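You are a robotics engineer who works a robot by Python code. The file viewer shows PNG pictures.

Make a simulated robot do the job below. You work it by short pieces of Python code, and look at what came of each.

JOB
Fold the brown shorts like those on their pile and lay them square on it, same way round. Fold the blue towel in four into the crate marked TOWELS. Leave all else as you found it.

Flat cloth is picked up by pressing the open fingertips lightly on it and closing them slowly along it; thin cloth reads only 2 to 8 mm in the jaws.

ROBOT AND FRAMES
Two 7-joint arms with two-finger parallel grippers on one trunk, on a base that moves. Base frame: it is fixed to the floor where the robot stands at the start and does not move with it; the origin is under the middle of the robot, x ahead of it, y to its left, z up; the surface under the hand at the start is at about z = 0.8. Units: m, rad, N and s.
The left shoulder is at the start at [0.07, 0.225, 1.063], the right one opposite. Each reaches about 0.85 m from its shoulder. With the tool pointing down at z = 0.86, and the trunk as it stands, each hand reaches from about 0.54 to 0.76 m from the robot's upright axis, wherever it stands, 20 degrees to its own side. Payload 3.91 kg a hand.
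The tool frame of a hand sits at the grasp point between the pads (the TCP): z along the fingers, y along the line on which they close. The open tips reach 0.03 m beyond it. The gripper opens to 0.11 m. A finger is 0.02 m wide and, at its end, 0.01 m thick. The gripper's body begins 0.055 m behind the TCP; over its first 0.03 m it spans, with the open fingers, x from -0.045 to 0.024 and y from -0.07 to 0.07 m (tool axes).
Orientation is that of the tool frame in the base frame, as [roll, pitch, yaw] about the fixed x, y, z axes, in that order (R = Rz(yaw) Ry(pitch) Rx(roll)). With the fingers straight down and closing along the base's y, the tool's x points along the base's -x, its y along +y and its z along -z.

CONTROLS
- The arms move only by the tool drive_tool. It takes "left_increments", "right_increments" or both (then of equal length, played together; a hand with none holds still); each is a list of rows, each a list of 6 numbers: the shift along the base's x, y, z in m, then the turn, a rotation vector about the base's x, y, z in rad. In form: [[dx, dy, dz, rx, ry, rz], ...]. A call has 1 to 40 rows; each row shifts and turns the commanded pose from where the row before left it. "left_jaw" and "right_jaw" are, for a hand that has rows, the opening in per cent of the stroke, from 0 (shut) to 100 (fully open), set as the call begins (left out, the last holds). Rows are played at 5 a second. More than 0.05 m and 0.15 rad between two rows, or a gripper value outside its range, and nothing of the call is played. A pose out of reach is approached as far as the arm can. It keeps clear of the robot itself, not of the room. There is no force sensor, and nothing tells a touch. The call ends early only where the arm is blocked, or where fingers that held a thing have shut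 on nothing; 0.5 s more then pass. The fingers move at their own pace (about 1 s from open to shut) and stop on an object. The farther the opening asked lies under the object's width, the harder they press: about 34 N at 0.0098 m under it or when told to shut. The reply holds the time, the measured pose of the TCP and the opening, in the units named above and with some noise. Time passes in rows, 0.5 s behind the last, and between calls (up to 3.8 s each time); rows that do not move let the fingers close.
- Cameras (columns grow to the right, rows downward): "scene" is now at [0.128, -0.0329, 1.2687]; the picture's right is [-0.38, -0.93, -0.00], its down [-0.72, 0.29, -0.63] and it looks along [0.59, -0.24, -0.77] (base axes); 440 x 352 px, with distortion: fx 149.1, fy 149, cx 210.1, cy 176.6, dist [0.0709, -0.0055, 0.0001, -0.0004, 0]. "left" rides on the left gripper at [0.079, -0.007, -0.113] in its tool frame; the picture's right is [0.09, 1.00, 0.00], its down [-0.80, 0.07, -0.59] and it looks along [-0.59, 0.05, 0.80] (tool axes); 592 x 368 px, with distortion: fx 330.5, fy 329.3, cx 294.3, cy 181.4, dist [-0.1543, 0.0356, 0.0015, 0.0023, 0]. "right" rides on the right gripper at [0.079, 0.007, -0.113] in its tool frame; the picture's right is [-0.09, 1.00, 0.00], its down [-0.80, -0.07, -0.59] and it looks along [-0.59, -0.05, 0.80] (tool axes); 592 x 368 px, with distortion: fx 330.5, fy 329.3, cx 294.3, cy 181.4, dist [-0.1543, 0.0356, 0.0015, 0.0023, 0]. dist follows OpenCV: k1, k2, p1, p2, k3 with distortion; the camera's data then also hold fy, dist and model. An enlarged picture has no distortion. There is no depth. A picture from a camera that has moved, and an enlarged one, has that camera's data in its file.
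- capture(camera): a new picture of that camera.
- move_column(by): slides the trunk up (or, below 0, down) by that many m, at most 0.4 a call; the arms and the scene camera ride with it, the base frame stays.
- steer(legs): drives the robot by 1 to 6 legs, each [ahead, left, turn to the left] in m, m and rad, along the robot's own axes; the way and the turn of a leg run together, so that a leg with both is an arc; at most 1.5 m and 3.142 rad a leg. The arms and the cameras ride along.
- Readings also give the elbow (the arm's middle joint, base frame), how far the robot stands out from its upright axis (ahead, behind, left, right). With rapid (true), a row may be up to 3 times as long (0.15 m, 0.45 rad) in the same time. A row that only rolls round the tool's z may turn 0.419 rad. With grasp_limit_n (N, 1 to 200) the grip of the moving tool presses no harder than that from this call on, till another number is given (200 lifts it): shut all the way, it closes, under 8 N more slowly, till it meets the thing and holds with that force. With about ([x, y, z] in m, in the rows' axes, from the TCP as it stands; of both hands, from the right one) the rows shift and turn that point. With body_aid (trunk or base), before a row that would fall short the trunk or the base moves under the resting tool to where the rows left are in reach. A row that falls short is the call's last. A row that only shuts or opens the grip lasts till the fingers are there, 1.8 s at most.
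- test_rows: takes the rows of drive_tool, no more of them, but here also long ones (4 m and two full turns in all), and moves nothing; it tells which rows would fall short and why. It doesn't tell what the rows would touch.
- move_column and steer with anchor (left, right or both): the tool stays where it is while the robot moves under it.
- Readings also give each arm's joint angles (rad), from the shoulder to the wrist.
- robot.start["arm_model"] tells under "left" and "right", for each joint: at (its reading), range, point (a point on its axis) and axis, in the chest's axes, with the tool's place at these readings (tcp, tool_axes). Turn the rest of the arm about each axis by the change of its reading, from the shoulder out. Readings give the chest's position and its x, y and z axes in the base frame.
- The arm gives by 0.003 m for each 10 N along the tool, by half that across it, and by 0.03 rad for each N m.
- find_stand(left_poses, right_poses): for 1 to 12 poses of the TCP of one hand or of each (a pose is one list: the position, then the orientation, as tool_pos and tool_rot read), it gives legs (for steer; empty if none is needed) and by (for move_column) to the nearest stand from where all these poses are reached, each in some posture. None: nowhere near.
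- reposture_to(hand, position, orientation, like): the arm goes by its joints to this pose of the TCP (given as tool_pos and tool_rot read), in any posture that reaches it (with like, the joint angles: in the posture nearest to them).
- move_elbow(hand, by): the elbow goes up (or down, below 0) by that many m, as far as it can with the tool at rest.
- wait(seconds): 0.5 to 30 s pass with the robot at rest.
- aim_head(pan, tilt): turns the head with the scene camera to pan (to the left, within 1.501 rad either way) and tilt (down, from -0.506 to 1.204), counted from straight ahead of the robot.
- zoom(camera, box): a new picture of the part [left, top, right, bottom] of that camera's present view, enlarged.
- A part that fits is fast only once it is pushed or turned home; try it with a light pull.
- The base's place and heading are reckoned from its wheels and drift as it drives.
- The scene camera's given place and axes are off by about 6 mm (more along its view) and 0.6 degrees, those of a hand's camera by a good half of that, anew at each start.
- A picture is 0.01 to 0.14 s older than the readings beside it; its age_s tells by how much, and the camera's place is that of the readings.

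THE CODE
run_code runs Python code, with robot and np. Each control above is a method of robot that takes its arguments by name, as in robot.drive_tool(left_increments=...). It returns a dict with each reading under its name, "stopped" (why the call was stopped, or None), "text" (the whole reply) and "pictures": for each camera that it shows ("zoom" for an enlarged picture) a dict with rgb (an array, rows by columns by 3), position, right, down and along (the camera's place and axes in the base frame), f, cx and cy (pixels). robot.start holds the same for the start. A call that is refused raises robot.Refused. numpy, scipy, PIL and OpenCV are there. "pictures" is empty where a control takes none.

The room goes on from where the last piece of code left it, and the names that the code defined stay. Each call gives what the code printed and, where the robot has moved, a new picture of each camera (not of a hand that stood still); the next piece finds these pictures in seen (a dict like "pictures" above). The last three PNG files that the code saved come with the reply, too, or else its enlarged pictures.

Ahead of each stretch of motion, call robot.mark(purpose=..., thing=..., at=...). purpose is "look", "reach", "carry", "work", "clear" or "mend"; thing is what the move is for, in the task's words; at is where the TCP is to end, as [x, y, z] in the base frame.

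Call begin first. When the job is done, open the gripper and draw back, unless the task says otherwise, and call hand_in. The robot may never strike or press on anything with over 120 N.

Request:
begin()

```text
The code runs in /workdir/runs/start0.
time: 0.0
left_tool_pos: [0.3747, -0.0325, 0.9658]
left_tool_rot: [-3.142, 0.0, -3.14]
left_opening: 0.1099
left_joint angles: [2.735, 0.028, -2.206, 1.936, -0.56, 0.894, -2.707]
left_elbow: [0.2, 0.217, 1.335]
right_tool_pos: [0.3751, -0.487, 0.966]
right_tool_rot: [-3.142, -0.002, 3.138]
right_opening: 0.1099
right_joint angles: [0.054, 2.344, -0.182, 1.836, -1.227, 0.709, 1.873]
right_elbow: [0.078, -0.442, 1.271]
trunk travel left (down, up): [-0.558, 0.382]
robot x, y, heading: [-0.0017, -0.0016, -0.002]
stands out: [0.42, 0.26, 0.29, 0.56]
chest position: [0.0031, -0.0022, 1.0672]
chest axes: [[1.0, 0.0, -0.0029], [0.0, 1.0, 0.0021], [0.0029, -0.0021, 1.0]]
head pan, tilt: [-0.386, 0.881]
at 0 s; pictures: scene, right, left
```

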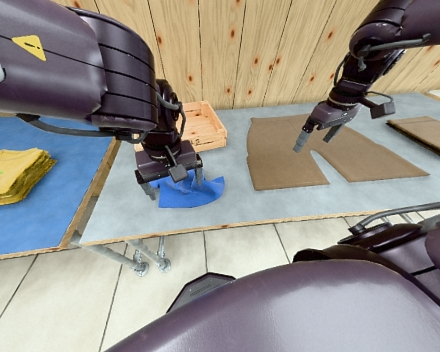

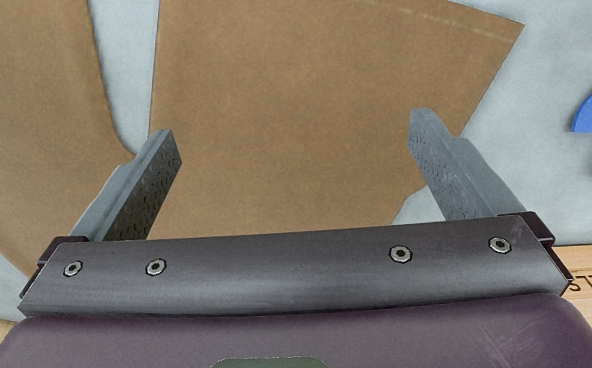

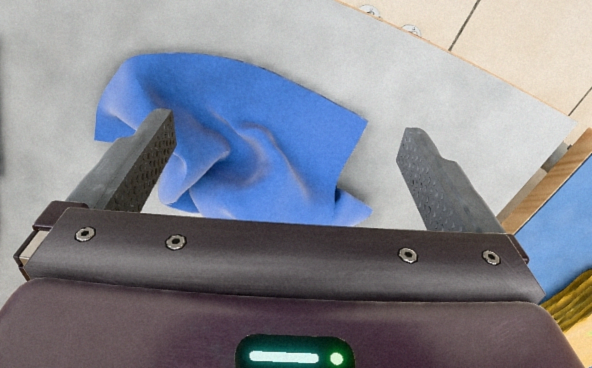

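```python
import numpy as np, cv2
from PIL import Image
print(robot.start.keys())
for k,v in robot.start.items():
    if k not in ('pictures','text'): print(k, v)
for k,v in robot.start['pictures'].items():
    print(k, {a:(b if a!='rgb' else b.shape) for a,b in v.items()})
r=robot.zoom(camera='scene', box=[220,80,440,230])
r2=robot.zoom(camera='scene', box=[100,80,260,230])
print(r['text'])
print({a:(b if a!='rgb' else b.shape) for a,b in r['pictures']['zoom'].items()})
```

```text
dict_keys(['stopped', 'text', 'time', 'left_tool_pos', 'left_tool_rot', 'left_opening', 'left_joint angles', 'left_elbow', 'right_tool_pos', 'right_tool_rot', 'right_opening', 'right_joint angles', 'right_elbow', 'trunk travel left (down, up)', 'robot x, y, heading', 'stands out', 'chest position', 'chest axes', 'head pan, tilt', 'pictures', 'arm_model'])
stopped None
time 0.0
left_tool_pos [0.3747, -0.0325, 0.9658]
left_tool_rot [-3.142, 0.0, -3.14]
left_opening 0.1099
left_joint angles [2.735, 0.028, -2.206, 1.936, -0.56, 0.894, -2.707]
left_elbow [0.2, 0.217, 1.335]
right_tool_pos [0.3751, -0.487, 0.966]
right_tool_rot [-3.142, -0.002, 3.138]
right_opening 0.1099
right_joint angles [0.054, 2.344, -0.182, 1.836, -1.227, 0.709, 1.873]
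right_elbow [0.078, -0.442, 1.271]
trunk travel left (down, up) [-0.558, 0.382]
robot x, y, heading [-0.0017, -0.0016, -0.002]
stands out [0.42, 0.26, 0.29, 0.56]
chest position [0.0031, -0.0022, 1.0672]
chest axes [[1.0, 0.0, -0.0029], [0.0, 1.0, 0.0021], [0.0029, -0.0021, 1.0]]
head pan, tilt [-0.386, 0.881]
arm_model {'left': {'at': [2.73528, 0.02723, -2.20575, 1.9354, -0.56112, 0.89291, -2.70631], 'range': [[-1.15192, 2.96706], [-0.40143, 2.56563], [-2.56563, 2.56563], [0.03491, 2.51327], [-1.46608, 1.46608], [-2.00713, 2.00713], [-3.00197, 3.00197]], 'point': [[0.067, 0.1572, -0.0039], [0.067, 0.2272, -0.0041], [0.1023, 0.2298, 0.0787], [0.1958, 0.2198, 0.2675], [0.3147, -0.0027, 0.1336], [0.368, -0.0275, 0.087], [0.3684, -0.0278, 0.032]], 'axis': [[0.0, -1.0, 0.0021], [-0.9197, 0.0008, 0.3925], [-0.3924, -0.0292, -0.9193], [0.7341, 0.5923, -0.3321], [-0.5642, 0.2598, -0.7837], [0.4205, 0.9073, -0.0019], [-0.0061, 0.005, 1.0]], 'slides': [False, False, False, False, False, False, False], 'tcp': [0.3692, -0.0285, -0.103], 'tool_axes': [[-1.0, -0.0013, -0.0061], [-0.0012, 1.0, -0.005], [0.0061, -0.005, -1.0]]}, 'right': {'at': [0.05393, 2.34328, -0.18099, 1.83661, -1.22662, 0.70878, 1.87274], 'range': [[-1.15192, 2.96706], [-0.40143, 2.56563], [-2.56563, 2.56563], [0.03491, 2.51327], [-1.46608, 1.46608], [-2.00713, 2.00713], [-3.00197, 3.00197]], 'point': [[0.067, -0.1528, -0.0033], [0.067, -0.2228, -0.0032], [0.0634, -0.2871, 0.0597], [0.0748, -0.4398, 0.2049], [0.3543, -0.4353, 0.1458], [0.3689, -0.4822, 0.0891], [0.3691, -0.4824, 0.0341]], 'axis': [[0.0, -1.0, 0.0021], [-0.9984, -0.0001, -0.0568], [-0.0397, -0.7148, 0.6982], [0.1396, 0.688, 0.7122], [0.2216, -0.7227, 0.6547], [0.9556, 0.2947, 0.0018], [0.0032, -0.0043, -1.0]], 'slides': [False, False, False, False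, False, False, False], 'tcp': [0.3695, -0.483, -0.1009], 'tool_axes': [[-1.0, 0.0027, -0.0032], [0.0027, 1.0, -0.0042], [0.0032, -0.0043, -1.0]]}}
scene {'position': array([ 0.128 , -0.0329,  1.2687]), 'right': array([-3.769e-01, -9.263e-01, -8.000e-04]), 'down': array([-0.717 ,  0.2923, -0.6328]), 'along': array([ 0.5864, -0.2379, -0.7743]), 'f': 149.1, 'cx': 210.1, 'cy': 176.6, 'fy': 149.0, 'dist': array([ 0.0709, -0.0055,  0.0001, -0.0004,  0.    ]), 'model': 'radial', 'age_s': 0.044, 'rgb': (352, 440, 3)}
right {'position': array([ 0.2971, -0.4798,  1.0793]), 'right': array([ 0.0897,  0.996 , -0.0017]), 'down': array([ 0.8018, -0.0712,  0.5933]), 'along': array([ 0.5908, -0.0546, -0.805 ]), 'f': 330.5, 'cx': 294.3, 'cy': 181.4, 'fy': 329.3, 'dist': array([-0.1543,  0.0356,  0.0015,  0.0023,  0.    ]), 'model': 'radial', 'age_s': 0.024, 'rgb': (368, 592, 3)}
left {'position': array([ 0.2961, -0.0395,  1.0784]), 'right': array([-0.09  ,  0.9959, -0.0024]), 'down': array([0.8002, 0.0737, 0.5953]), 'along': array([ 0.5929,  0.0517, -0.8036]), 'f': 330.5, 'cx': 294.3, 'cy': 181.4, 'fy': 329.3, 'dist': array([-0.1543,  0.0356,  0.0015,  0.0023,  0.    ]), 'model': 'radial', 'age_s': 0.023, 'rgb': (368, 592, 3)}
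2.24 times; it has an f, cx and cy of its own
{'position': array([ 0.128 , -0.0329,  1.2687]), 'right': array([-3.769e-01, -9.263e-01, -8.000e-04]), 'down': array([-0.717 ,  0.2923, -0.6328]), 'along': array([ 0.5864, -0.2379, -0.7743]), 'f': 333.7, 'cx': -21.6, 'cy': 221.3, 'age_s': 0.044, 'rgb': (351, 440, 3)}
at 0 s; pictures: 002_zoom.png, 003_zoom.png
```

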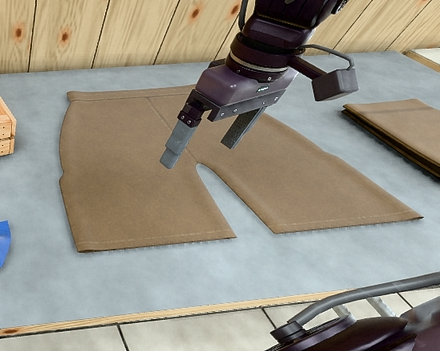

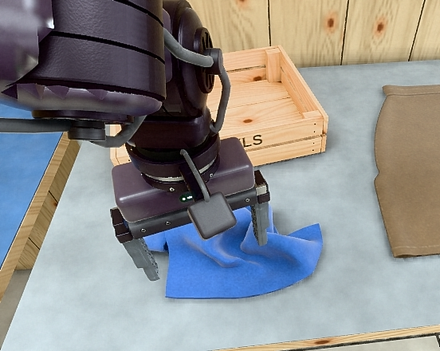

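```python
import os
def cam(p):
    return p
def proj(p, P):
    P=np.atleast_2d(np.asarray(P,float))
    d=P-p['position']
    X=d@p['right']; Y=d@p['down']; Z=d@p['along']
    x=X/Z; y=Y/Z
    fy=p.get('fy',p['f'])
    if 'dist' in p and p['dist'] is not None:
        k1,k2,p1,p2,k3=p['dist']
        r2=x*x+y*y
        g=1+k1*r2+k2*r2*r2+k3*r2**3
        xd=x*g+2*p1*x*y+p2*(r2+2*x*x); yd=y*g+p1*(r2+2*y*y)+2*p2*x*y
        bad=(Z<=0)|(r2>(6 if k1>0 else 2.2))
    else:
        xd,yd=x,y; bad=Z<=0
    u=p['f']*xd+p['cx']; v=fy*yd+p['cy']
    u=np.where(bad,-1e4,u); v=np.where(bad,-1e4,v)
    return np.stack([u,v],-1)
def ray(p,u,v):
    fy=p.get('fy',p['f'])
    if 'dist' in p and p['dist'] is not None:
        K=np.array([[p['f'],0,p['cx']],[0,fy,p['cy']],[0,0,1]])
        x,y=cv2.undistortPointsIter(np.array([[[u,v]]],float),K,np.array(p['dist'],float),None,None,(cv2.TERM_CRITERIA_COUNT|cv2.TERM_CRITERIA_EPS,100,1e-9))[0,0]
    else:
        x=(u-p['cx'])/p['f']; y=(v-p['cy'])/fy
    d=x*p['right']+y*p['down']+p['along']
    return d/np.linalg.norm(d)
def hit(p,u,v,z=0.8):
    d=ray(p,u,v); t=(z-p['position'][2])/d[2]
    return p['position']+t*d
def tri(obs):
    A=np.zeros((3,3)); b=np.zeros(3)
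    for p,u,v in obs:
        d=ray(p,u,v); M=np.eye(3)-np.outer(d,d); A+=M; b+=M@p['position']
    X=np.linalg.solve(A,b)
    return X,[float(np.linalg.norm(np.cross(X-p['position'],ray(p,u,v)))) for p,u,v in obs]
def top(p,xr,yr,z=0.8,res=0.001,grid=0.05,name=None):
    # up = +x, left = +y
    xs=np.arange(xr[1],xr[0],-res); ys=np.arange(yr[1],yr[0],-res)
    X,Y=np.meshgrid(xs,ys,indexing='ij')
    uv=proj(p,np.stack([X.ravel(),Y.ravel(),np.full(X.size,z)],-1)).reshape(X.shape+(2,)).astype(np.float32)
    im=cv2.remap(np.ascontiguousarray(p['rgb']),uv[...,0],uv[...,1],cv2.INTER_CUBIC)
    if grid:
        ov=im.copy()
        for x in np.arange(np.ceil(xr[0]/grid)*grid,xr[1],grid):
            r=int(round((xr[1]-x)/res)); cv2.line(ov,(0,r),(im.shape[1],r),(255,255,255),1)
        for y in np.arange(np.ceil(yr[0]/grid)*grid,yr[1],grid):
            c=int(round((yr[1]-y)/res)); cv2.line(ov,(c,0),(c,im.shape[0]),(255,255,255),1)
        im=cv2.addWeighted(im,0.75,ov,0.25,0)
        for x in np.arange(np.ceil(xr[0]/grid)*grid,xr[1],grid):
            r=int(round((xr[1]-x)/res)); cv2.putText(im,'%.2f'%x,(0,r+4),0,0.38,(255,0,0),1)
        for y in np.arange(np.ceil(yr[0]/grid)*grid,yr[1],grid):
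            c=int(round((yr[1]-y)/res)); cv2.putText(im,'%.2f'%y,(c-16,10),0,0.36,(255,0,0),1)
    if name: Image.fromarray(im).save(name)
    return im
def big(p,name,s=2,box=None):
    im=p['rgb'] if isinstance(p,dict) else p
    if box: im=im[box[1]:box[3],box[0]:box[2]]
    Image.fromarray(cv2.resize(np.ascontiguousarray(im),None,fx=s,fy=s,interpolation=cv2.INTER_CUBIC)).save(name)
S0=robot.start['pictures']
top(S0['scene'],(0.1,0.95),(-1.2,0.5),res=0.0015,grid=0.1,name='t0.png')
robot.mark(purpose='look',thing='pile of shorts',at=[0.375,-0.487,0.966])
r=robot.aim_head(pan=-0.95,tilt=0.7)
print(r['text'])
S1=r['pictures']
top(S1['scene'],(0.1,0.95),(-1.4,0.3),res=0.0015,grid=0.1,name='t1.png')
```

```text
time: 1.4
left_tool_pos: [0.3747, -0.0327, 0.9658]
left_tool_rot: [-3.142, 0.0, -3.14]
left_opening: 0.1099
left_joint angles: [2.735, 0.026, -2.206, 1.934, -0.562, 0.895, -2.707]
left_elbow: [0.2, 0.217, 1.335]
right_tool_pos: [0.3749, -0.4869, 0.9662]
right_tool_rot: [3.14, -0.004, 3.138]
right_opening: 0.1099
right_joint angles: [0.054, 2.344, -0.18, 1.836, -1.227, 0.71, 1.871]
right_elbow: [0.079, -0.442, 1.271]
trunk travel left (down, up): [-0.558, 0.382]
robot x, y, heading: [-0.0017, -0.0016, -0.002]
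stands out: [0.42, 0.26, 0.29, 0.56]
chest position: [0.003, -0.0022, 1.0672]
chest axes: [[1.0, 0.0, -0.0028], [0.0, 1.0, 0.0021], [0.0028, -0.0021, 1.0]]
head pan, tilt: [-0.949, 0.7]
Traceback (most recent call last):
  File "code2", line 69, in <module>
    top(S1['scene'],(0.1,0.95),(-1.4,0.3),res=0.0015,grid=0.1,name='t1.png')
        ~~^^^^^^^^^
KeyError: 'scene'
at 1 s; pictures: scene, t0.png
```

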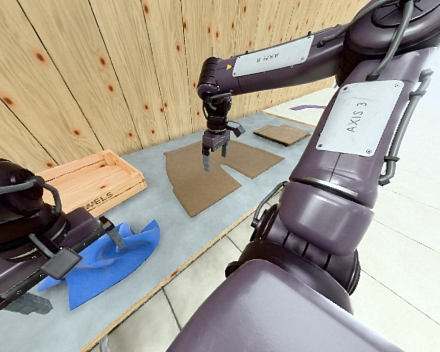

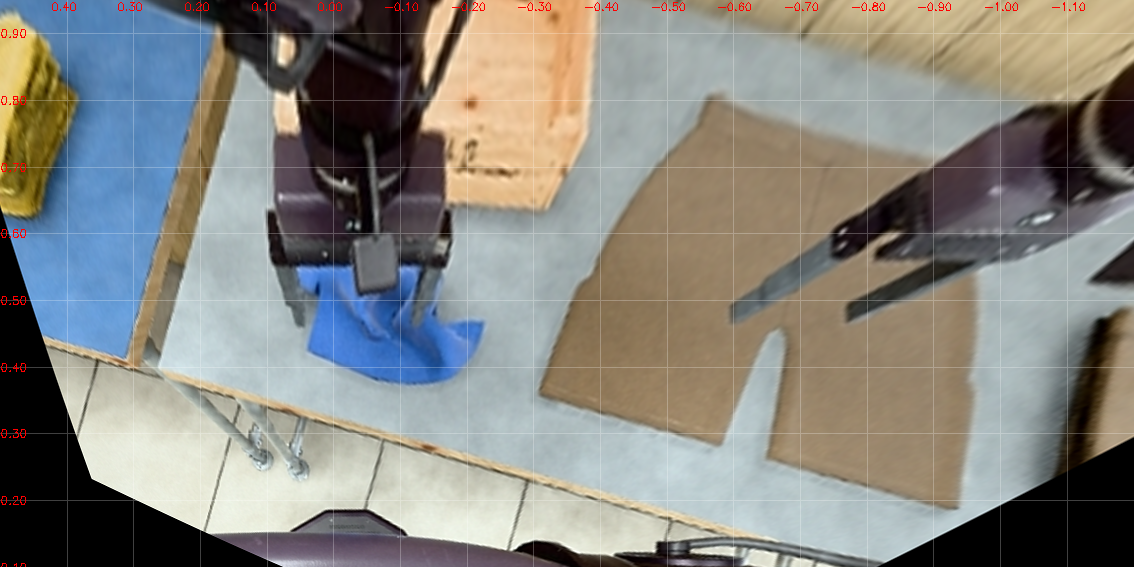

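```python
S1=seen
print(seen.keys())
top(S1['scene'],(-0.2,0.95),(-1.7,0.1),res=0.0015,grid=0.1,name='t1.png')
z=robot.zoom(camera='scene',box=[245,105,325,165])
Zp=z['pictures']['zoom']
big(Zp,'zp.png',2)
top(Zp,(0.0,0.6),(-1.6,-1.0),z=0.82,res=0.001,grid=0.05,name='t2.png')
```

```text
dict_keys(['scene', 'right', 'left'])
at 1 s; pictures: t1.png, zp.png, t2.png
```

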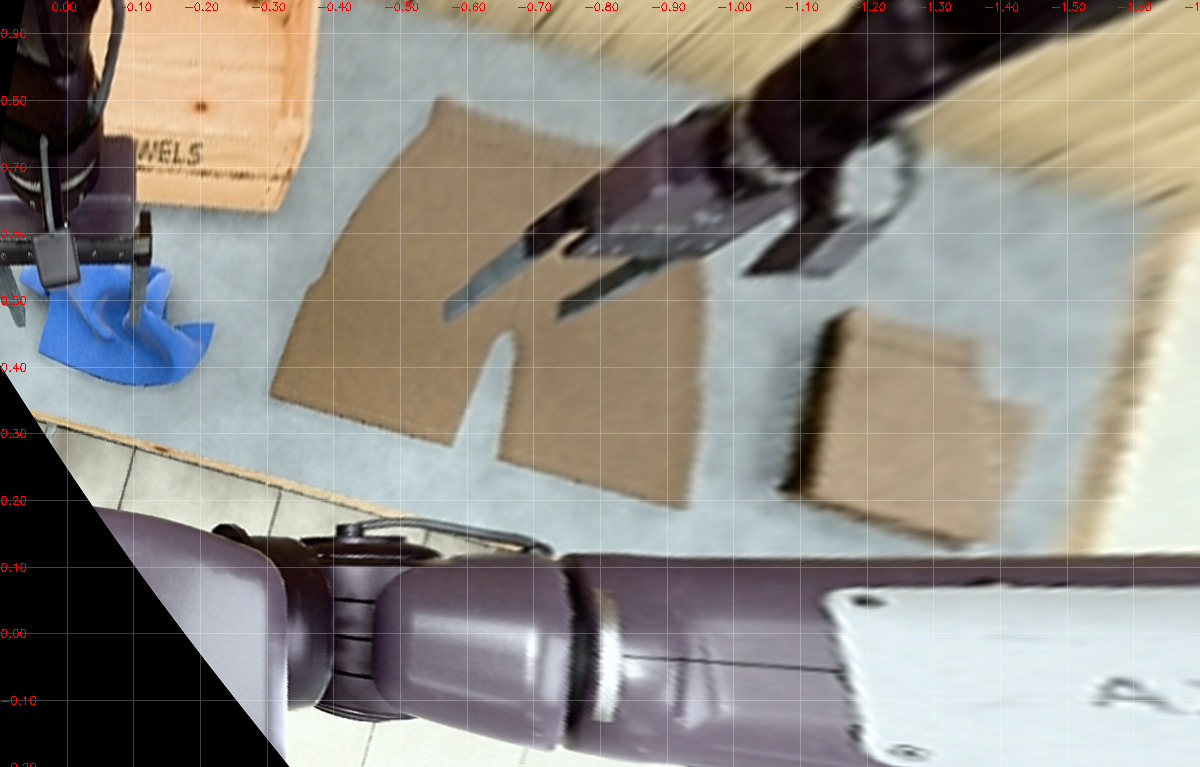

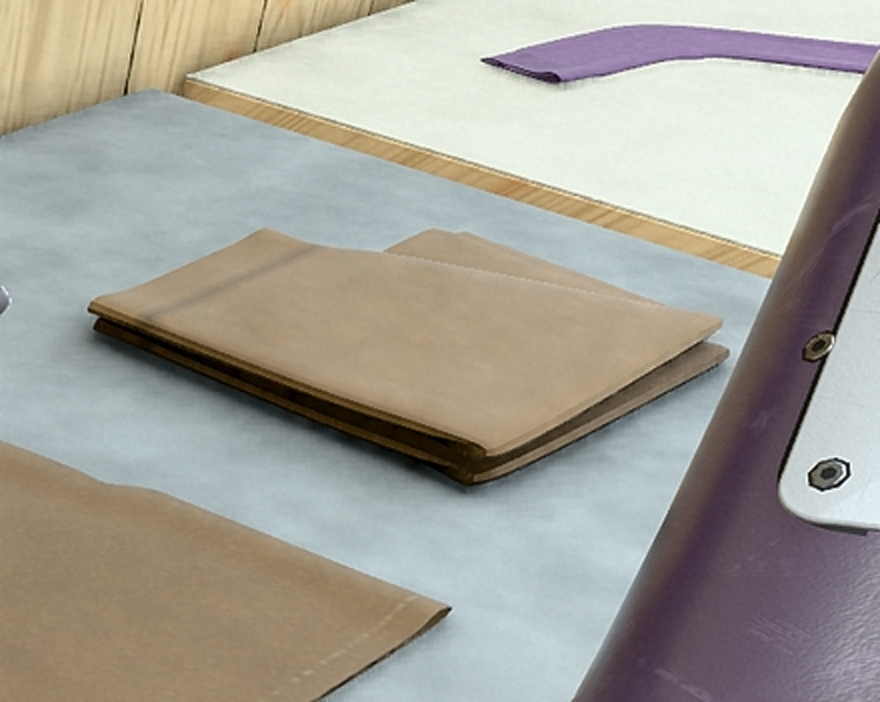

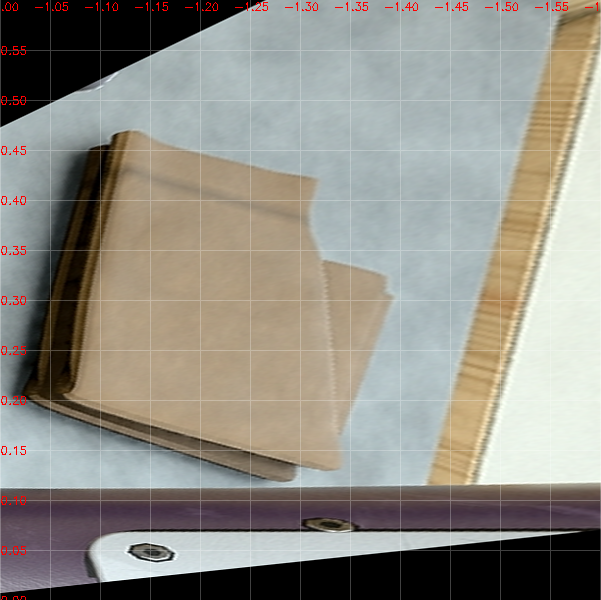

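```python
z=robot.zoom(camera='scene',box=[248,120,292,155]); big(z['pictures']['zoom'],'za.png',2)
z=robot.zoom(camera='scene',box=[272,118,316,153]); big(z['pictures']['zoom'],'zb.png',2)
z=robot.zoom(camera='scene',box=[20,130,180,320]); big(z['pictures']['zoom'],'zc.png',2)
print(z['text'])
```

```text
1.93 times; it has an f, cx and cy of its own
at 1 s; pictures: za.png, zb.png, zc.png
```

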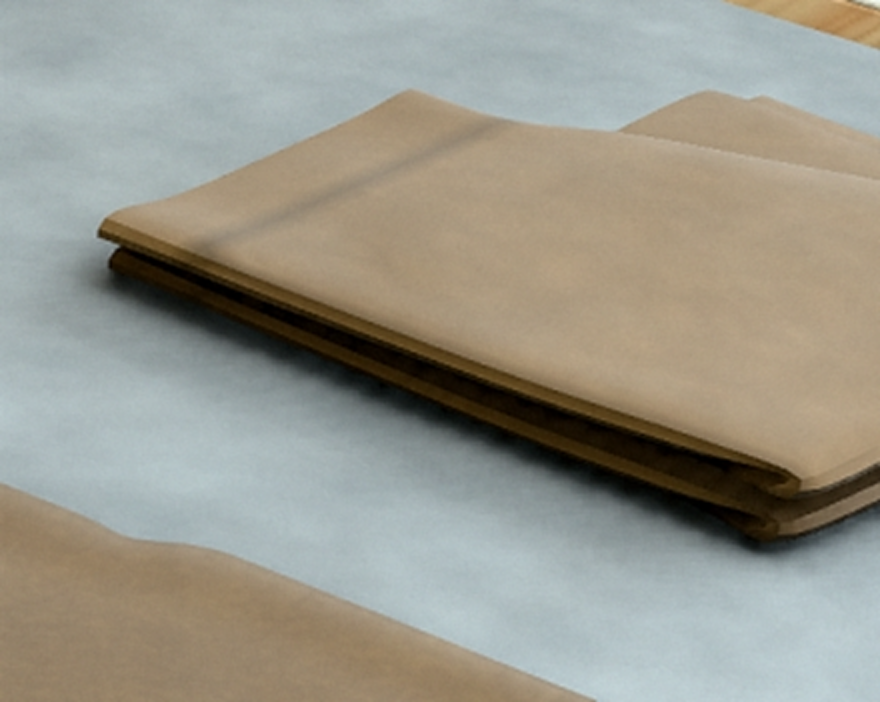

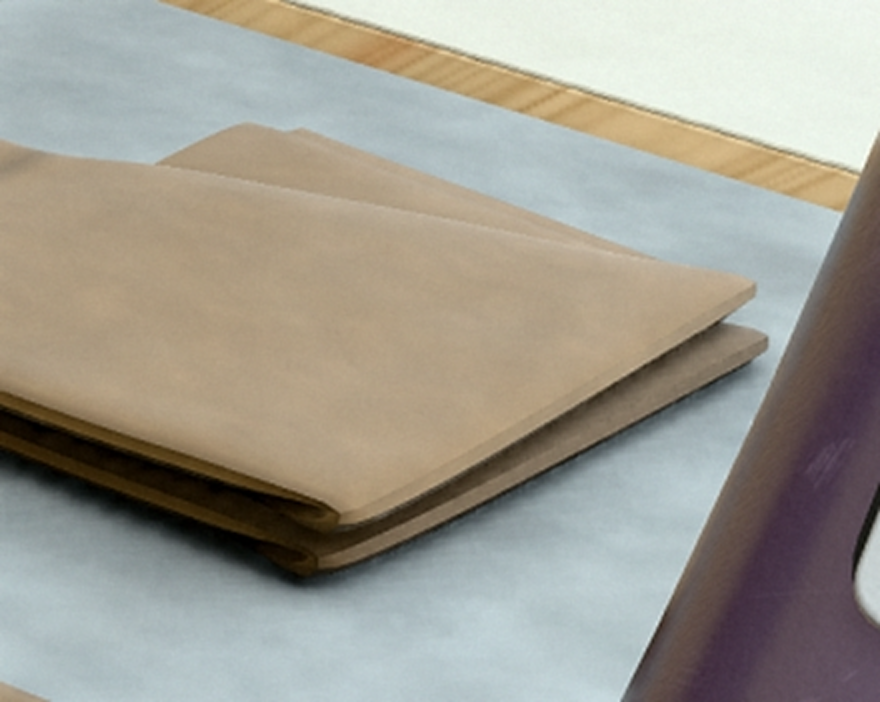

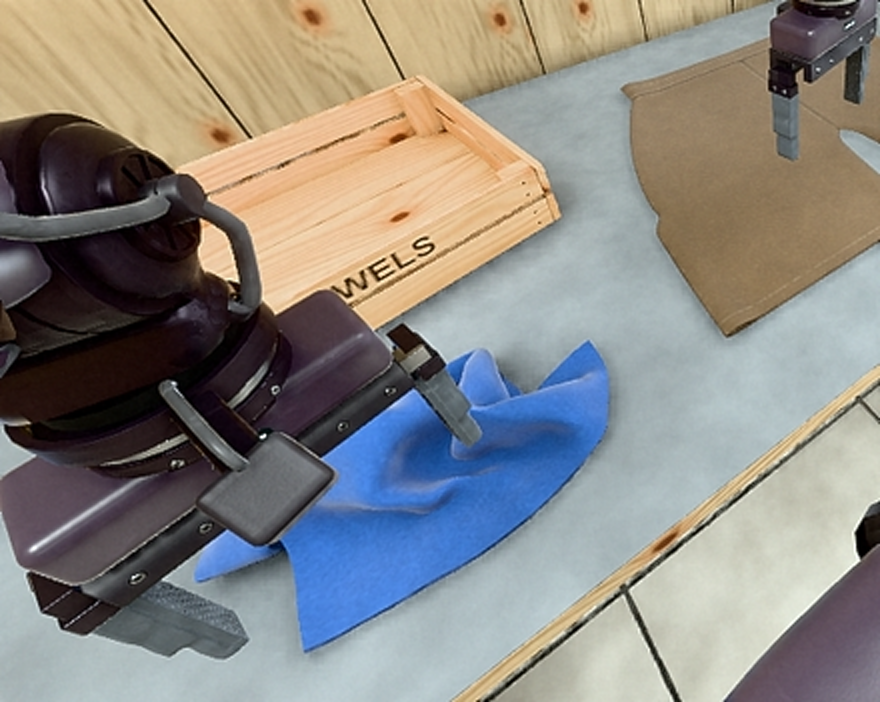

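```python
z=robot.zoom(camera='scene',box=[150,125,300,225]); Za=z['pictures']['zoom']; big(Za,'za.png',2)
big(S0['right'],'zb.png',2)
big(S0['left'],'zc.png',2)
```

```text
at 1 s; pictures: za.png, zb.png, zc.png
```

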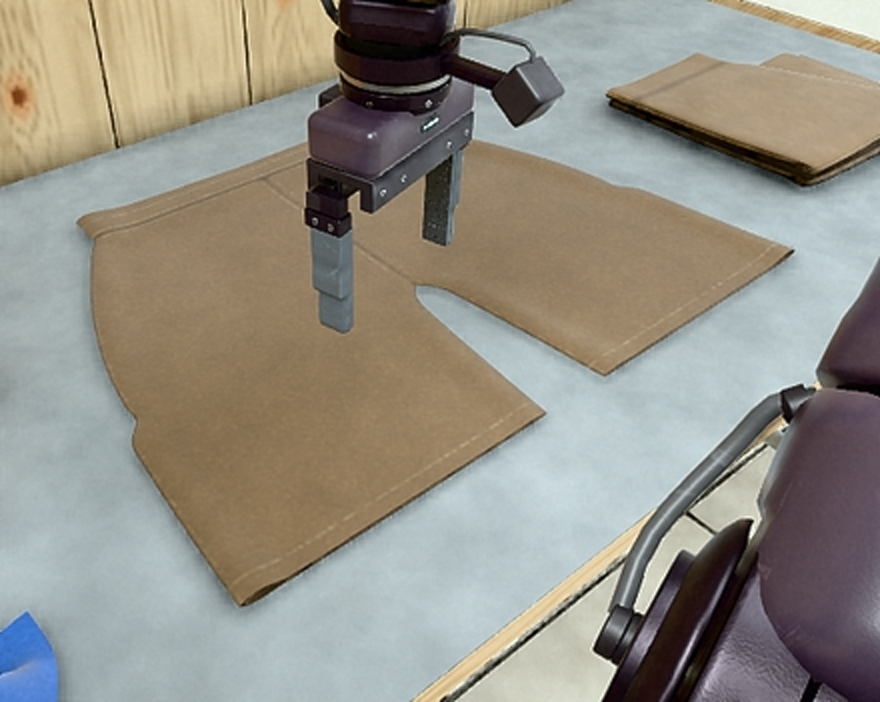

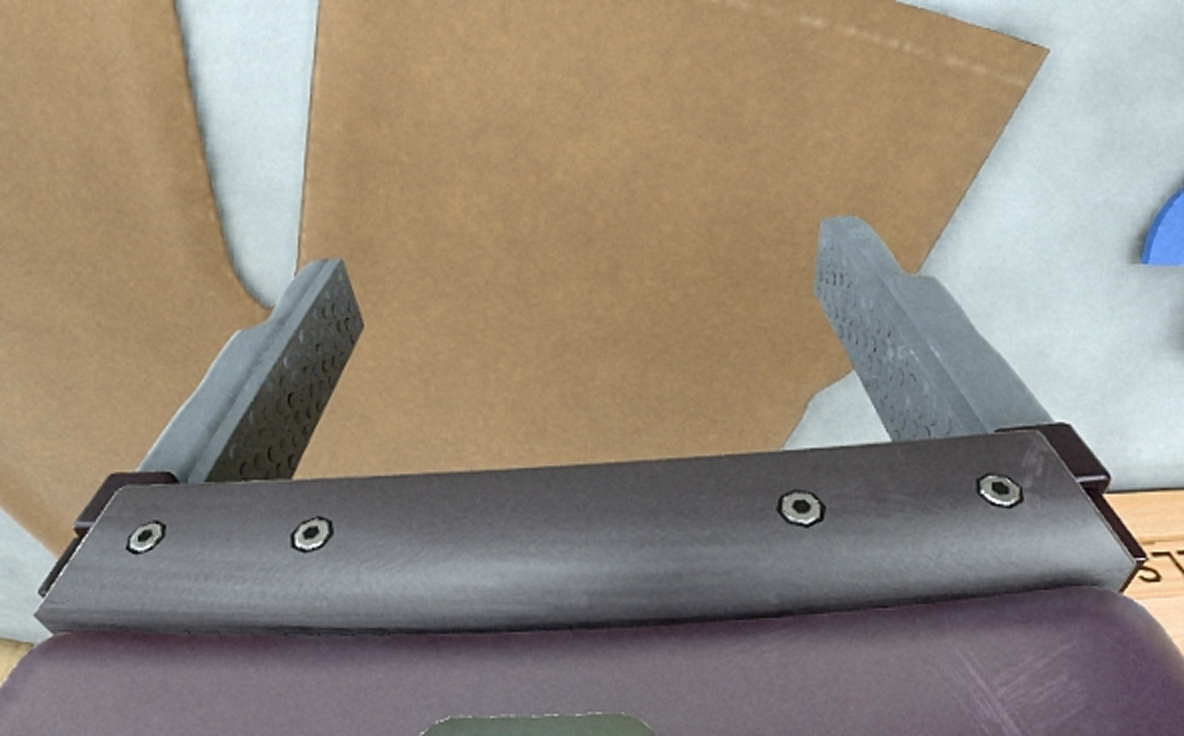

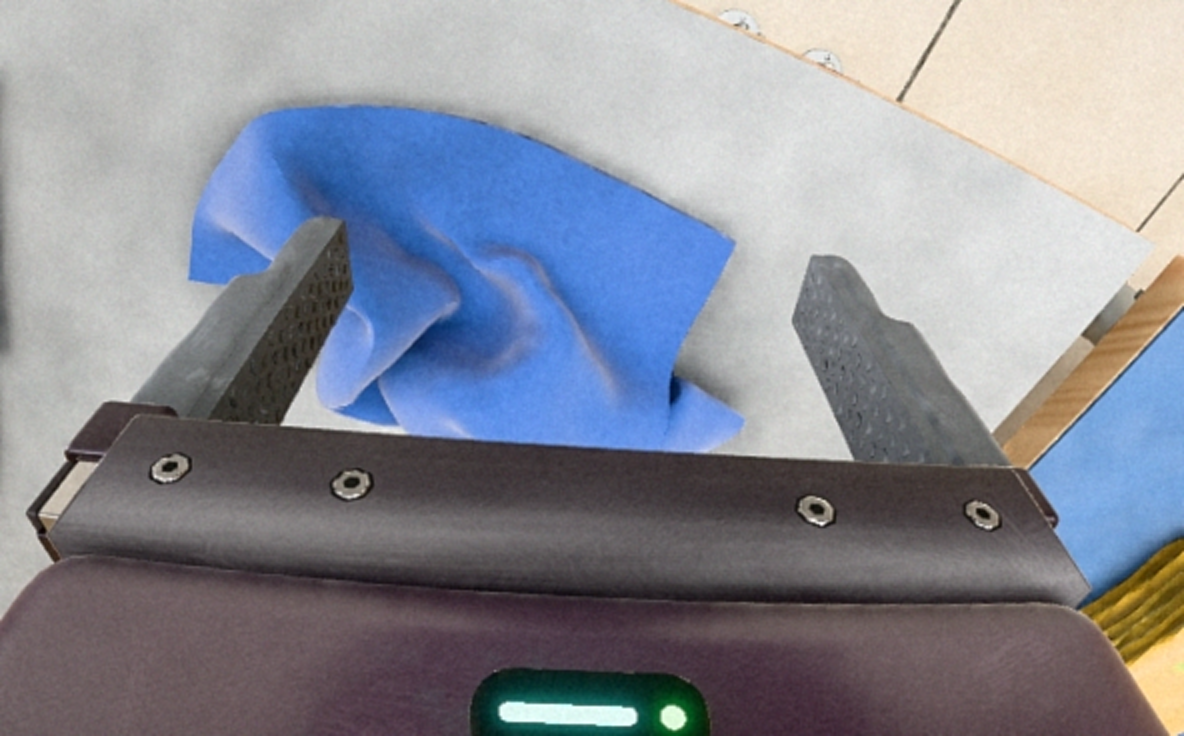

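```python
def h(u): return (u+0.5)/2-0.5
print('hem',tri([(Za,h(242),h(605)),(S0['right'],h(1049),h(48))]))
print('towel c1',tri([(S0['scene'],159,207.5),(S0['left'],h(735),h(242))]))
print('table corner',tri([(S0['scene'],79,243),(S0['left'],h(1153),h(243))]))
print('towel c2',tri([(S0['scene'],223.5,176),(S0['left'],h(189),h(279))]))
print('crotch',tri([(Za,h(418),h(287)),(S0['right'],h(275),h(308))]))
for n,(u,v) in dict(hemLo=(242,605),hemLi=(546,413),hemRi=(605,375),hemRo=(794,251),crotch=(418,286),waistL=(77,221),notchL=(134,425),notchR=(620,186),waistC=(240,165)).items():
    print(n,hit(Za,h(u),h(v),0.803).round(3))
# table edge
e1=hit(S0['scene'],79,243); e2=hit(Za,h(412),h(700)); e3=hit(Za,h(812),h(387)); print(e1,e2,e3, np.degrees(np.arctan2(*(e1-e3)[[0,1]])))
w1=hit(Za,h(0),h(185)); w2=hit(Za,h(570),h(2)); print(w1,w2,np.degrees(np.arctan2(*(w1-w2)[[0,1]])))
```

```text
hem (array([ 0.35153307, -0.29847153,  0.80965021]), [0.000502343733345634, 0.0005023437333456396])
towel c1 (array([0.42475437, 0.03906044, 0.79780901]), [0.0015227389680706324, 0.0015227389680705801])
table corner (array([0.40211802, 0.26761334, 0.79066082]), [0.0004944550971477283, 0.0004944550971480435])
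towel c2 (array([ 0.46528757, -0.22853469,  0.80098947]), [0.0006038405379871324, 0.0006038405379873296])
crotch (array([ 0.44790296, -0.65275018,  0.80592066]), [0.0010636682274461282, 0.0010636682274461405])
hemLo [ 0.354 -0.302  0.803]
hemLi [ 0.277 -0.572  0.803]
hemRi [ 0.258 -0.641  0.803]
hemRo [ 0.183 -0.921  0.803]
crotch [ 0.45  -0.657  0.803]
waistL [ 0.794 -0.551  0.803]
notchL [ 0.529 -0.376  0.803]
notchR [ 0.372 -0.942  0.803]
waistC [ 0.738 -0.738  0.803]
[0.39727888 0.262095   0.8       ] [ 0.23346556 -0.31168799  0.8       ] [ 0.1163017  -0.72868444  0.8       ] 15.832915340546748
[ 0.92434233 -0.55481701  0.8       ] [ 0.67247614 -1.45897569  0.8       ] 15.565930428444025
at 1 s; pictures: none, as the robot has not moved
```

```python
from scipy.spatial.transform import Rotation as Rot
TH=np.radians(-15.75)
U=np.array([np.cos(TH),np.sin(TH),0]); V=np.array([-np.sin(TH),np.cos(TH),0]); Zv=np.array([0,0,1.])
RT=np.stack([U,V,Zv],1)
def W(u,v,z): return RT@np.array([u,v,z])
def T(p): return RT.T@np.asarray(p)
def rpy(R): return Rot.from_matrix(R).as_euler('xyz')
def Rm(e): return Rot.from_euler('xyz',e).as_matrix()
def ori(xdir,zdir=(0,0,-1)):
    # table-frame directions: tool z (fingers) and tool x (camera side)
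    z=np.array(zdir,float); z/=np.linalg.norm(z)
    x=np.array(xdir,float); x-=z*(x@z); x/=np.linalg.norm(x)
    return RT@np.stack([x,np.cross(z,x),z],1)
def pose(u,v,z,R): return [float(a) for a in list(W(u,v,z))+list(rpy(R))]
import inspect
for u in (0.8,0.85,0.9,0.95,1.0):
    try:
        r=robot.find_stand(left_poses=[pose(u,-0.33,0.83,ori((-1,0,0)))])
        print(u,r['text'], {k:v for k,v in r.items() if k not in('text','pictures')})
    except Exception as e: print(u,e)
```

```text
0.8 legs: [[0.225, -0.375, 0.0], [0.0, 0.0, -0.262]]
by: 0.0 {'stopped': None, 'legs': [[0.225, -0.375, 0.0], [0.0, 0.0, -0.262]], 'by': 0.0}
0.85 legs: [[0.225, -0.375, 0.0], [0.0, 0.0, -0.262]]
by: 0.0 {'stopped': None, 'legs': [[0.225, -0.375, 0.0], [0.0, 0.0, -0.262]], 'by': 0.0}
0.9 legs: [[0.225, -0.45, 0.0], [0.0, 0.0, -0.262]]
by: 0.0 {'stopped': None, 'legs': [[0.225, -0.45, 0.0], [0.0, 0.0, -0.262]], 'by': 0.0}
0.95 legs: [[0.15, -0.375, 0.0], [0.0, 0.0, -1.047]]
by: 0.0 {'stopped': None, 'legs': [[0.15, -0.375, 0.0], [0.0, 0.0, -1.047]], 'by': 0.0}
1.0 legs: [[0.15, -0.45, 0.0], [0.0, 0.0, -1.047]]
by: 0.0 {'stopped': None, 'legs': [[0.15, -0.45, 0.0], [0.0, 0.0, -1.047]], 'by': 0.0}
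at 1 s; pictures: scene
```

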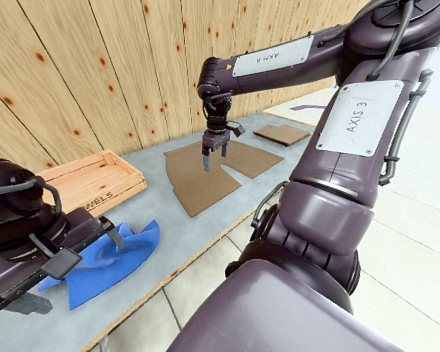

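```python
for u,v,z in ((1.05,-0.33,0.85),(1.1,-0.33,0.85),(1.2,-0.33,0.85),(1.3,-0.33,0.85),(1.4,0,0.85)):
    try:
        r=robot.find_stand(left_poses=[pose(u,v,z,ori((-1,0,0)))])
        print(u,r['text'], T(r['legs'][0][:2]+[0]) if r.get('legs') else None)
    except Exception as e: print(u,e)
for u in (0.8,0.85,0.9,0.95,1.0,1.1):
    try:
        r=robot.find_stand(left_poses=[pose(u,-0.2,0.83,ori((-1,0,0)))],right_poses=[pose(u,-0.6,0.83,ori((-1,0,0)))])
        print(u,r['text'], T(r['legs'][0][:2]+[0]) if r.get('legs') else None)
    except Exception as e: print(u,e)
big(S0['scene'],'za.png',4,box=[60,200,300,352])
```

```text
1.05 legs: [[0.15, -0.45, 0.0], [0.0, 0.0, -1.047]]
by: 0.0 [ 0.26651649 -0.39238879  0.        ]
1.1 legs: None
by: None None
1.2 legs: None
by: None None
1.3 legs: None
by: None None
1.4 legs: None
by: None None
0.8 legs: [[0.225, -0.375, 0.0]]
by: 0.0 [ 0.3183426  -0.29984661  0.        ]
0.85 legs: [[0.225, -0.3, 0.0], [0.0, 0.0, -0.262]]
by: 0.0 [ 0.29798456 -0.22766247  0.        ]
0.9 legs: [[0.225, -0.375, 0.0], [0.0, 0.0, -0.262]]
by: 0.0 [ 0.3183426  -0.29984661  0.        ]
0.95 legs: [[0.225, -0.45, 0.0], [0.0, 0.0, -0.262]]
by: 0.0 [ 0.33870063 -0.37203076  0.        ]
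1.0 legs: [[0.225, -0.45, 0.0], [0.0, 0.0, -0.262]]
by: 0.0 [ 0.33870063 -0.37203076  0.        ]
1.1 legs: None
by: None None
at 1 s; pictures: scene, za.png
```

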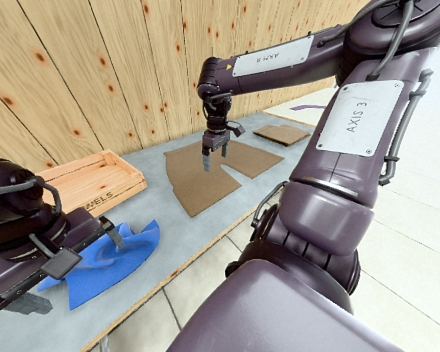

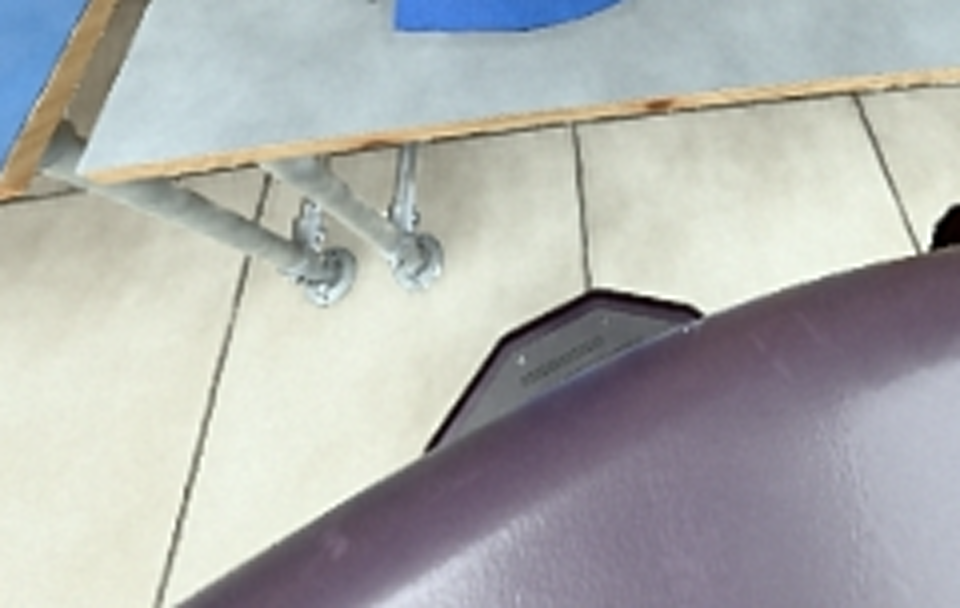

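```python
D=ori((-1,0,0))
for u in (0.4,0.5,0.6,0.7,0.8,0.9):
    for dv in (0.6,0.72):
        try:
            r=robot.find_stand(left_poses=[pose(u,-0.1+dv,1.0,D)],right_poses=[pose(u,-0.1-dv,1.0,D)])
            print(u,dv,r['legs'],r['by'], T(r['legs'][0][:2]+[0]).round(3) if r.get('legs') else None)
        except Exception as e: print(u,e)
```

```text
0.4 0.6 [[0.0, -0.075, 0.0]] 0.0 [ 0.02  -0.072  0.   ]
0.4 0.72 [[0.15, -0.15, 0.0]] 0.1 [ 0.185 -0.104  0.   ]
0.5 0.6 [[0.075, -0.075, 0.0]] 0.1 [ 0.093 -0.052  0.   ]
0.5 0.72 [[0.225, -0.15, 0.0]] 0.1 [ 0.257 -0.083  0.   ]
0.6 0.6 [[0.225, -0.15, 0.0]] 0.0 [ 0.257 -0.083  0.   ]
0.6 0.72 [[0.3, -0.225, 0.0], [0.0, 0.0, -0.262]] 0.1 [ 0.35  -0.135  0.   ]
0.7 0.6 [[0.3, -0.15, 0.0]] 0.0 [ 0.329 -0.063  0.   ]
0.7 0.72 [[0.3, -0.225, 0.0], [0.0, 0.0, -0.262]] 0.1 [ 0.35  -0.135  0.   ]
0.8 0.6 [[0.3, -0.225, 0.0], [0.0, 0.0, -0.262]] 0.1 [ 0.35  -0.135  0.   ]
0.8 0.72 None None None
0.9 0.6 None None None
0.9 0.72 None None None
at 1 s; pictures: scene
```

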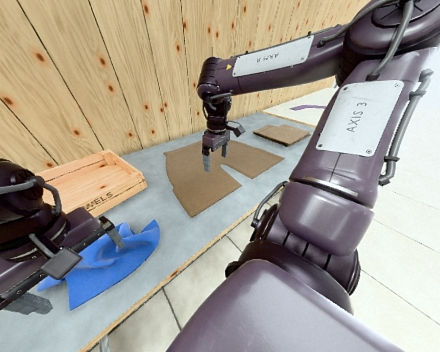

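```python
AM=robot.start['arm_model']
def rod(a,t):
    K=np.array([[0,-a[2],a[1]],[a[2],0,-a[0]],[-a[1],a[0],0]])
    return np.eye(3)+np.sin(t)*K+(1-np.cos(t))*K@K
class Arm:
    def __init__(s,side):
        m=AM[side]; s.q0=np.array(m['at']); s.lim=np.array(m['range']); s.p=np.array(m['point']); s.a=np.array(m['axis']); s.a/=np.linalg.norm(s.a,axis=1)[:,None]
        s.t=np.array(m['tcp']); s.R=np.array(m['tool_axes']).T
        u,_,vt=np.linalg.svd(s.R); s.R=u@vt
    def fk(s,q):
        R=np.eye(3); t=np.zeros(3); P=[];A=[]
        for i in range(7):
            P.append(R@s.p[i]+t); A.append(R@s.a[i])
            Ri=rod(s.a[i],q[i]-s.q0[i]); t=t+R@(s.p[i]-Ri@s.p[i]); R=R@Ri
        return R@s.t+t,R@s.R,np.array(P),np.array(A)
    def ik(s,p,R,q,it=60,mg=0.03,qref=None):
        q=np.array(q,float)
        lo=s.lim[:,0]+mg; hi=s.lim[:,1]-mg
        for k in range(it):
            x,Rx,P,A=s.fk(q)
            e=np.r_[p-x,0.3*Rot.from_matrix(R@Rx.T).as_rotvec()]
            if np.linalg.norm(e)<2e-4: break
            J=np.r_[np.cross(A,x-P).T,0.3*A.T]
            w=np.ones(7)
            for _ in range(3):
                Jw=J*w
                dq=w*(Jw.T@np.linalg.solve(Jw@Jw.T+4e-4*np.eye(6),e))
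                bad=((q<=lo+1e-6)&(dq<0))|((q>=hi-1e-6)&(dq>0))
                if not bad.any(): break
                w[bad]=0
            m=np.abs(dq).max()
            if m>0.3: dq*=0.3/m
            q=np.clip(q+dq,lo,hi)
        return q,float(np.linalg.norm(e))
ARM={s:Arm(s) for s in('left','right')}
for s in ARM:
    x,R,P,A=ARM[s].fk(robot.start[s+'_joint angles']); print(x,rpy(R)); print(np.linalg.norm(np.diff(np.r_[P,[x]],axis=0),axis=1))
    x,R,P,A=ARM[s].fk(np.zeros(7)); print('zero',x,R.round(2),P.round(3),A.round(2))
import time
t=time.time()
r=robot.test_rows(left_increments=[[0.3,0.2,-0.13,0,0,0],[0.1,0,0,0,0,0],[0.1,0,0,0,0,0]])
print(time.time()-t,r)
```

```text
[ 0.36884673 -0.02838127 -0.10310286] [-3.1362502   0.00417713 -3.14156377]
[0.07000029 0.09004826 0.21092105 0.2856093  0.0750166  0.05500227
 0.13500419]
zero [ 0.06945993  0.2254897  -0.85394186] [[-1.  0.  0.]
 [ 0.  1. -0.]
 [-0. -0. -1.]] [[ 0.067  0.157 -0.004]
 [ 0.067  0.227 -0.004]
 [ 0.067  0.227 -0.094]
 [ 0.088  0.227 -0.304]
 [ 0.069  0.226 -0.589]
 [ 0.069  0.226 -0.664]
 [ 0.069  0.226 -0.719]] [[ 0. -1.  0.]
 [ 1. -0.  0.]
 [-0.  0.  1.]
 [-0. -1.  0.]
 [ 1. -0.  0.]
 [-0. -1.  0.]
 [-0.  0.  1.]]
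[ 0.36925955 -0.48343053 -0.10079328] [-3.13670781e+00  2.63811361e-03  3.13721224e+00]
[0.07000007 0.09002144 0.21102201 0.28571544 0.07501773 0.05500073
 0.13500193]
zero [ 0.06932658 -0.22464781 -0.85332744] [[-1. -0.  0.]
 [-0.  1. -0.]
 [-0. -0. -1.]] [[ 0.067 -0.153 -0.003]
 [ 0.067 -0.223 -0.003]
 [ 0.067 -0.223 -0.093]
 [ 0.088 -0.223 -0.303]
 [ 0.069 -0.224 -0.588]
 [ 0.069 -0.224 -0.663]
 [ 0.069 -0.224 -0.718]] [[ 0. -1.  0.]
 [-1.  0. -0.]
 [ 0. -0. -1.]
 [-0. -1.  0.]
 [-1.  0. -0.]
 [-0. -1.  0.]
 [ 0. -0. -1.]]
0.24292826652526855 {'stopped': None, 'text': 'left hand would fall short: row 1, 2, 3 (row 1: joint 3, 7 at its end (1 is at the shoulder); short by 0.229 m and 0.0 rad; no clear posture reaches the last pose from here; it does with the base 0.2 m ahead and 0.0 to the left; with body_aid the robot looks for a place from which the rows are in reach)', 'left hand would fall short': 'row 1, 2, 3 (row 1: joint 3, 7 at its end (1 is at the shoulder); short by 0.229 m and 0.0 rad; no clear posture reaches the last pose from here; it does with the base 0.2 m ahead and 0.0 to the left; with body_aid the robot looks for a place from which the rows are in reach)', 'pictures': {}}
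at 1 s; pictures: scene
```

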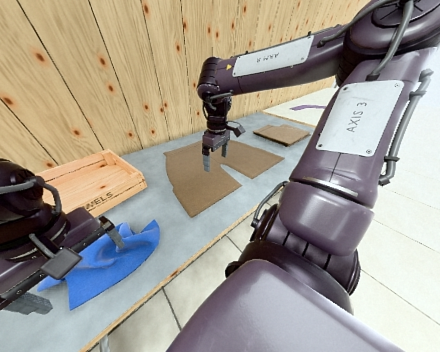

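```python
from scipy.optimize import least_squares
def Rz(a): return np.array([[np.cos(a),-np.sin(a),0],[np.sin(a),np.cos(a),0],[0,0,1]])
def Rx(a): return rod(np.array([1.,0,0]),a)
def Ry(a): return rod(np.array([0,1.,0]),a)
def spheres(side,q):
    x,R,P,A=ARM[side].fk(q)
    S=[];r=[]
    for t in (0.45,0.75,1.0): S.append(P[1]+t*(P[3]-P[1])); r.append(0.06)
    for t in (0.25,0.5,0.75,1.0): S.append(P[3]+t*(P[4]-P[3])); r.append(0.05)
    S.append(P[5]); r.append(0.05)
    for l,rr in (((0,0,-0.12),0.05),((-0.01,0.04,-0.08),0.04),((-0.01,-0.04,-0.08),0.04),((0.079,0,-0.125),0.032),((0,0,-0.01),0.03)):
        S.append(x+R@np.array(l)); r.append(rr)
    return x,R,np.array(S),np.array(r)
def boxd(S,lo,hi):
    d=np.maximum(np.array(lo)-S,S-np.array(hi))
    return np.linalg.norm(np.maximum(d,0),axis=1)+np.minimum(d.max(1),0)
def bodyd(S,r):
    return np.minimum(np.minimum(boxd(S,(-0.12,-0.14,-0.22),(0.135,0.14,0.08)),boxd(S,(-0.22,-0.1,-1),(-0.05,0.1,0.4))),boxd(S,(-0.05,-0.09,0.08),(0.15,0.09,0.28)))-r
def gR(camside,lean=0,tilt=0,yaw=0):
    # table frame. camside: +1 camera on far side, -1 near side; lean: fingers toward +u; tilt: fingers toward +v
    R0=np.array([[camside,0,0],[0,-camside,0],[0,0,-1.]])
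    return Rx(tilt)@Ry(-lean)@Rz(yaw)@R0
QN={'left':np.array([0.6,0.6,0,1.4,0,-1.2,0]),'right':np.array([0.6,0.6,0,1.4,0,-1.2,0])}
def solve_plan(frames,st0,free=(0,1,2,3),umax=0.25,verbose=True,qinit=None):
    # frames: list of (dvbase, {side:(p,R)}) in table frame
    K=len(frames); sides=('left','right')
    def loc(st,dv,p,R):
        Rb=Rz(st[2]); c=np.array([st[0],st[1]+dv,1.067+st[3]])
        return Rb.T@(np.array(p)-c),Rb.T@R
    q0=[]
    for s in sides:
        q=QN[s] if qinit is None else qinit[s]
        for dv,f in frames:
            q,e=ARM[s].ik(*loc(st0,dv,*f[s]),q); q0.append(q)
    def res(z,info=False):
        st=np.array(st0,float); st[list(free)]=z[:len(free)]
        Q=z[len(free):].reshape(2,K,7); out=[]; I=[]
        for k,(dv,f) in enumerate(frames):
            SS=[]
            for j,s in enumerate(sides):
                q=Q[j,k]; x,R,S,r=spheres(s,q); p,Rt=loc(st,dv,*f[s])
                out+= [100*(x-p),30*Rot.from_matrix(R@Rt.T).as_rotvec()]
                lim=ARM[s].lim.copy(); lim[3,0]=0.3
                out+= [3*np.maximum(0,lim[:,0]+0.25-q),3*np.maximum(0,q-lim[:,1]+0.25)]
                bd=bodyd(S,r); bd[0]=1
                out.append(20*np.maximum(0,0.04-bd)); out.append(20*np.maximum(0,0.84-(S[:8,2]+1.067+st[3]-r[:8])))
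                out.append(0.02*(q-QN[s]))
                if k: out.append(0.15*(q-Q[j,k-1]))
                SS.append((S,r)); I.append((k,s,round(float(np.linalg.norm(x-p)),4),q.round(2),round(bd.min(),3)))
            d=np.linalg.norm(SS[0][0][:,None]-SS[1][0][None],axis=2)-SS[0][1][:,None]-SS[1][1][None]
            out.append(20*np.maximum(0,0.06-d.min(1))); I.append(round(d.min(),3))
        out.append([50*max(0,st[0]-umax)])
        if info: return st,Q,I
        return np.concatenate(out)
    z0=np.r_[np.array(st0)[list(free)],np.ravel(q0)]
    o=least_squares(res,z0,max_nfev=25)
    st,Q,I=res(o.x,True)
    if verbose:
        print('cost',round(o.cost,3),'stand',st.round(3))
        if verbose>1:
            for i in I: print('  ',i)
    return o.cost,st,Q
def fold_frames(far,near,B=0.28,lean=0.3,tilt=0.5,cf=-1,cn=-1):
    vc=-0.512
    return [(0,{far:((0.878,vc+0.175,0.83),gR(cf,lean)),near:((0.46,vc+0.29,0.83),gR(cn))}),
            (0,{far:((0.878,vc+B/2,0.92),gR(cf,lean,tilt/2)),near:((0.46,vc+B/2,1.0),gR(cn,0,tilt/2))}),
            (-B,{far:((0.878,vc-0.175,0.845),gR(cf,lean,tilt)),near:((0.46,vc-0.29,0.845),gR(cn,0,tilt))})]
t=time.time()
c,st,Q=solve_plan(fold_frames('left','right'),[0.2,-0.1,-0.6,0.15],verbose=2); print(time.time()-t)
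c,st,Q=solve_plan(fold_frames('right','left'),[0.2,-0.7,0.6,0.15],verbose=2); print(time.time()-t)
```

```text
cost 1.794 stand [ 0.253 -0.201 -0.738  0.285]
   (0, 'left', 0.0, array([ 0.24,  0.2 , -0.09,  1.24, -0.01, -1.26,  0.82]), np.float64(0.071))
   (0, 'right', 0.0005, array([-0.02,  0.06, -1.31,  1.61,  0.11, -1.55,  0.47]), np.float64(0.023))
   0.06
   (1, 'left', 0.0001, array([ 0.46,  0.27, -0.38,  1.25,  0.11, -1.65,  0.82]), np.float64(0.088))
   (1, 'right', 0.0011, array([ 0.24,  0.25, -1.15,  2.1 ,  1.14, -2.18, -0.62]), np.float64(0.01))
   0.16
   (2, 'left', 0.0012, array([ 0.8 ,  0.07, -0.65,  0.48, -0.02, -1.47,  1.05]), np.float64(0.078))
   (2, 'right', 0.0005, array([ 0.09, -0.07, -0.31,  1.4 ,  1.23, -2.01, -1.66]), np.float64(0.002))
   0.223
1.1738662719726562
cost 0.229 stand [ 0.253 -0.716  1.072  0.298]
   (0, 'left', 0.0, array([ 0.57, -0.03, -0.44,  0.83, -0.8 , -1.28,  0.1 ]), np.float64(0.039))
   (0, 'right', 0.0005, array([ 0.72,  0.24, -0.25,  0.52, -0.15, -1.06,  1.26]), np.float64(0.1))
   0.233
   (1, 'left', 0.0004, array([ 0.27,  0.1 , -0.91,  1.84,  0.09, -1.89, -0.26]), np.float64(0.037))
   (1, 'right', 0.0002, array([ 0.56,  0.67, -0.45,  1.14, -0.94, -0.86,  2.27]), np.float64(0.161))
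   0.231
   (2, 'left', 0.0004, array([ 0.43,  0.04, -1.68,  1.48,  0.06, -1.67,  0.49]), np.float64(0.025))
   (2, 'right', 0.0001, array([ 0.39,  0.85, -0.73,  1.2 , -0.47, -0.42,  2.32]), np.float64(0.186))
   0.224
2.5332987308502197
at 1 s; pictures: none, as the robot has not moved
```

```python
for B in (0.0,0.15,0.28):
  for um in (0.18,0.24):
    for lean,tilt in ((0.2,0.3),(0.3,0.5),(0.0,0.6)):
        print(B,um,lean,tilt,end=' ')
        c,st,Q=solve_plan(fold_frames('right','left',B=B,lean=lean,tilt=tilt),[0.18,-0.75,1.0,0.25],umax=um)
```

```text
0.0 0.18 0.2 0.3 cost 7.06 stand [ 0.21  -0.75   1.183  0.249]
0.0 0.18 0.3 0.5 cost 8.137 stand [ 0.212 -0.766  1.173  0.243]
0.0 0.18 0.0 0.6 cost 10.276 stand [ 0.221 -0.761  1.247  0.229]
0.0 0.24 0.2 0.3 cost 3.231 stand [ 0.258 -0.783  1.201  0.261]
0.0 0.24 0.3 0.5 cost 4.543 stand [ 0.255 -0.791  1.203  0.254]
0.0 0.24 0.0 0.6 cost 5.719 stand [ 0.263 -0.787  1.248  0.242]
0.15 0.18 0.2 0.3 cost 3.431 stand [ 0.202 -0.704  1.077  0.261]
0.15 0.18 0.3 0.5 cost 3.495 stand [ 0.198 -0.769  1.133  0.205]
0.15 0.18 0.0 0.6 cost 5.071 stand [ 0.206 -0.738  1.209  0.226]
0.15 0.24 0.2 0.3 cost 1.071 stand [ 0.25  -0.733  1.095  0.276]
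0.15 0.24 0.3 0.5 cost 1.247 stand [ 0.251 -0.782  1.171  0.254]
0.15 0.24 0.0 0.6 cost 2.048 stand [ 0.255 -0.771  1.239  0.246]
0.28 0.18 0.2 0.3 cost 1.367 stand [ 0.192 -0.648  0.927  0.257]
0.28 0.18 0.3 0.5 cost 0.973 stand [ 0.185 -0.745  1.116  0.196]
0.28 0.18 0.0 0.6 cost 1.566 stand [ 0.191 -0.732  1.181  0.187]
0.28 0.24 0.2 0.3 cost 0.287 stand [ 0.244 -0.665  0.994  0.311]
0.28 0.24 0.3 0.5 cost 0.277 stand [ 0.243 -0.716  1.064  0.287]
0.28 0.24 0.0 0.6 cost 0.463 stand [ 0.244 -0.738  1.189  0.248]
at 1 s; pictures: none, as the robot has not moved
```

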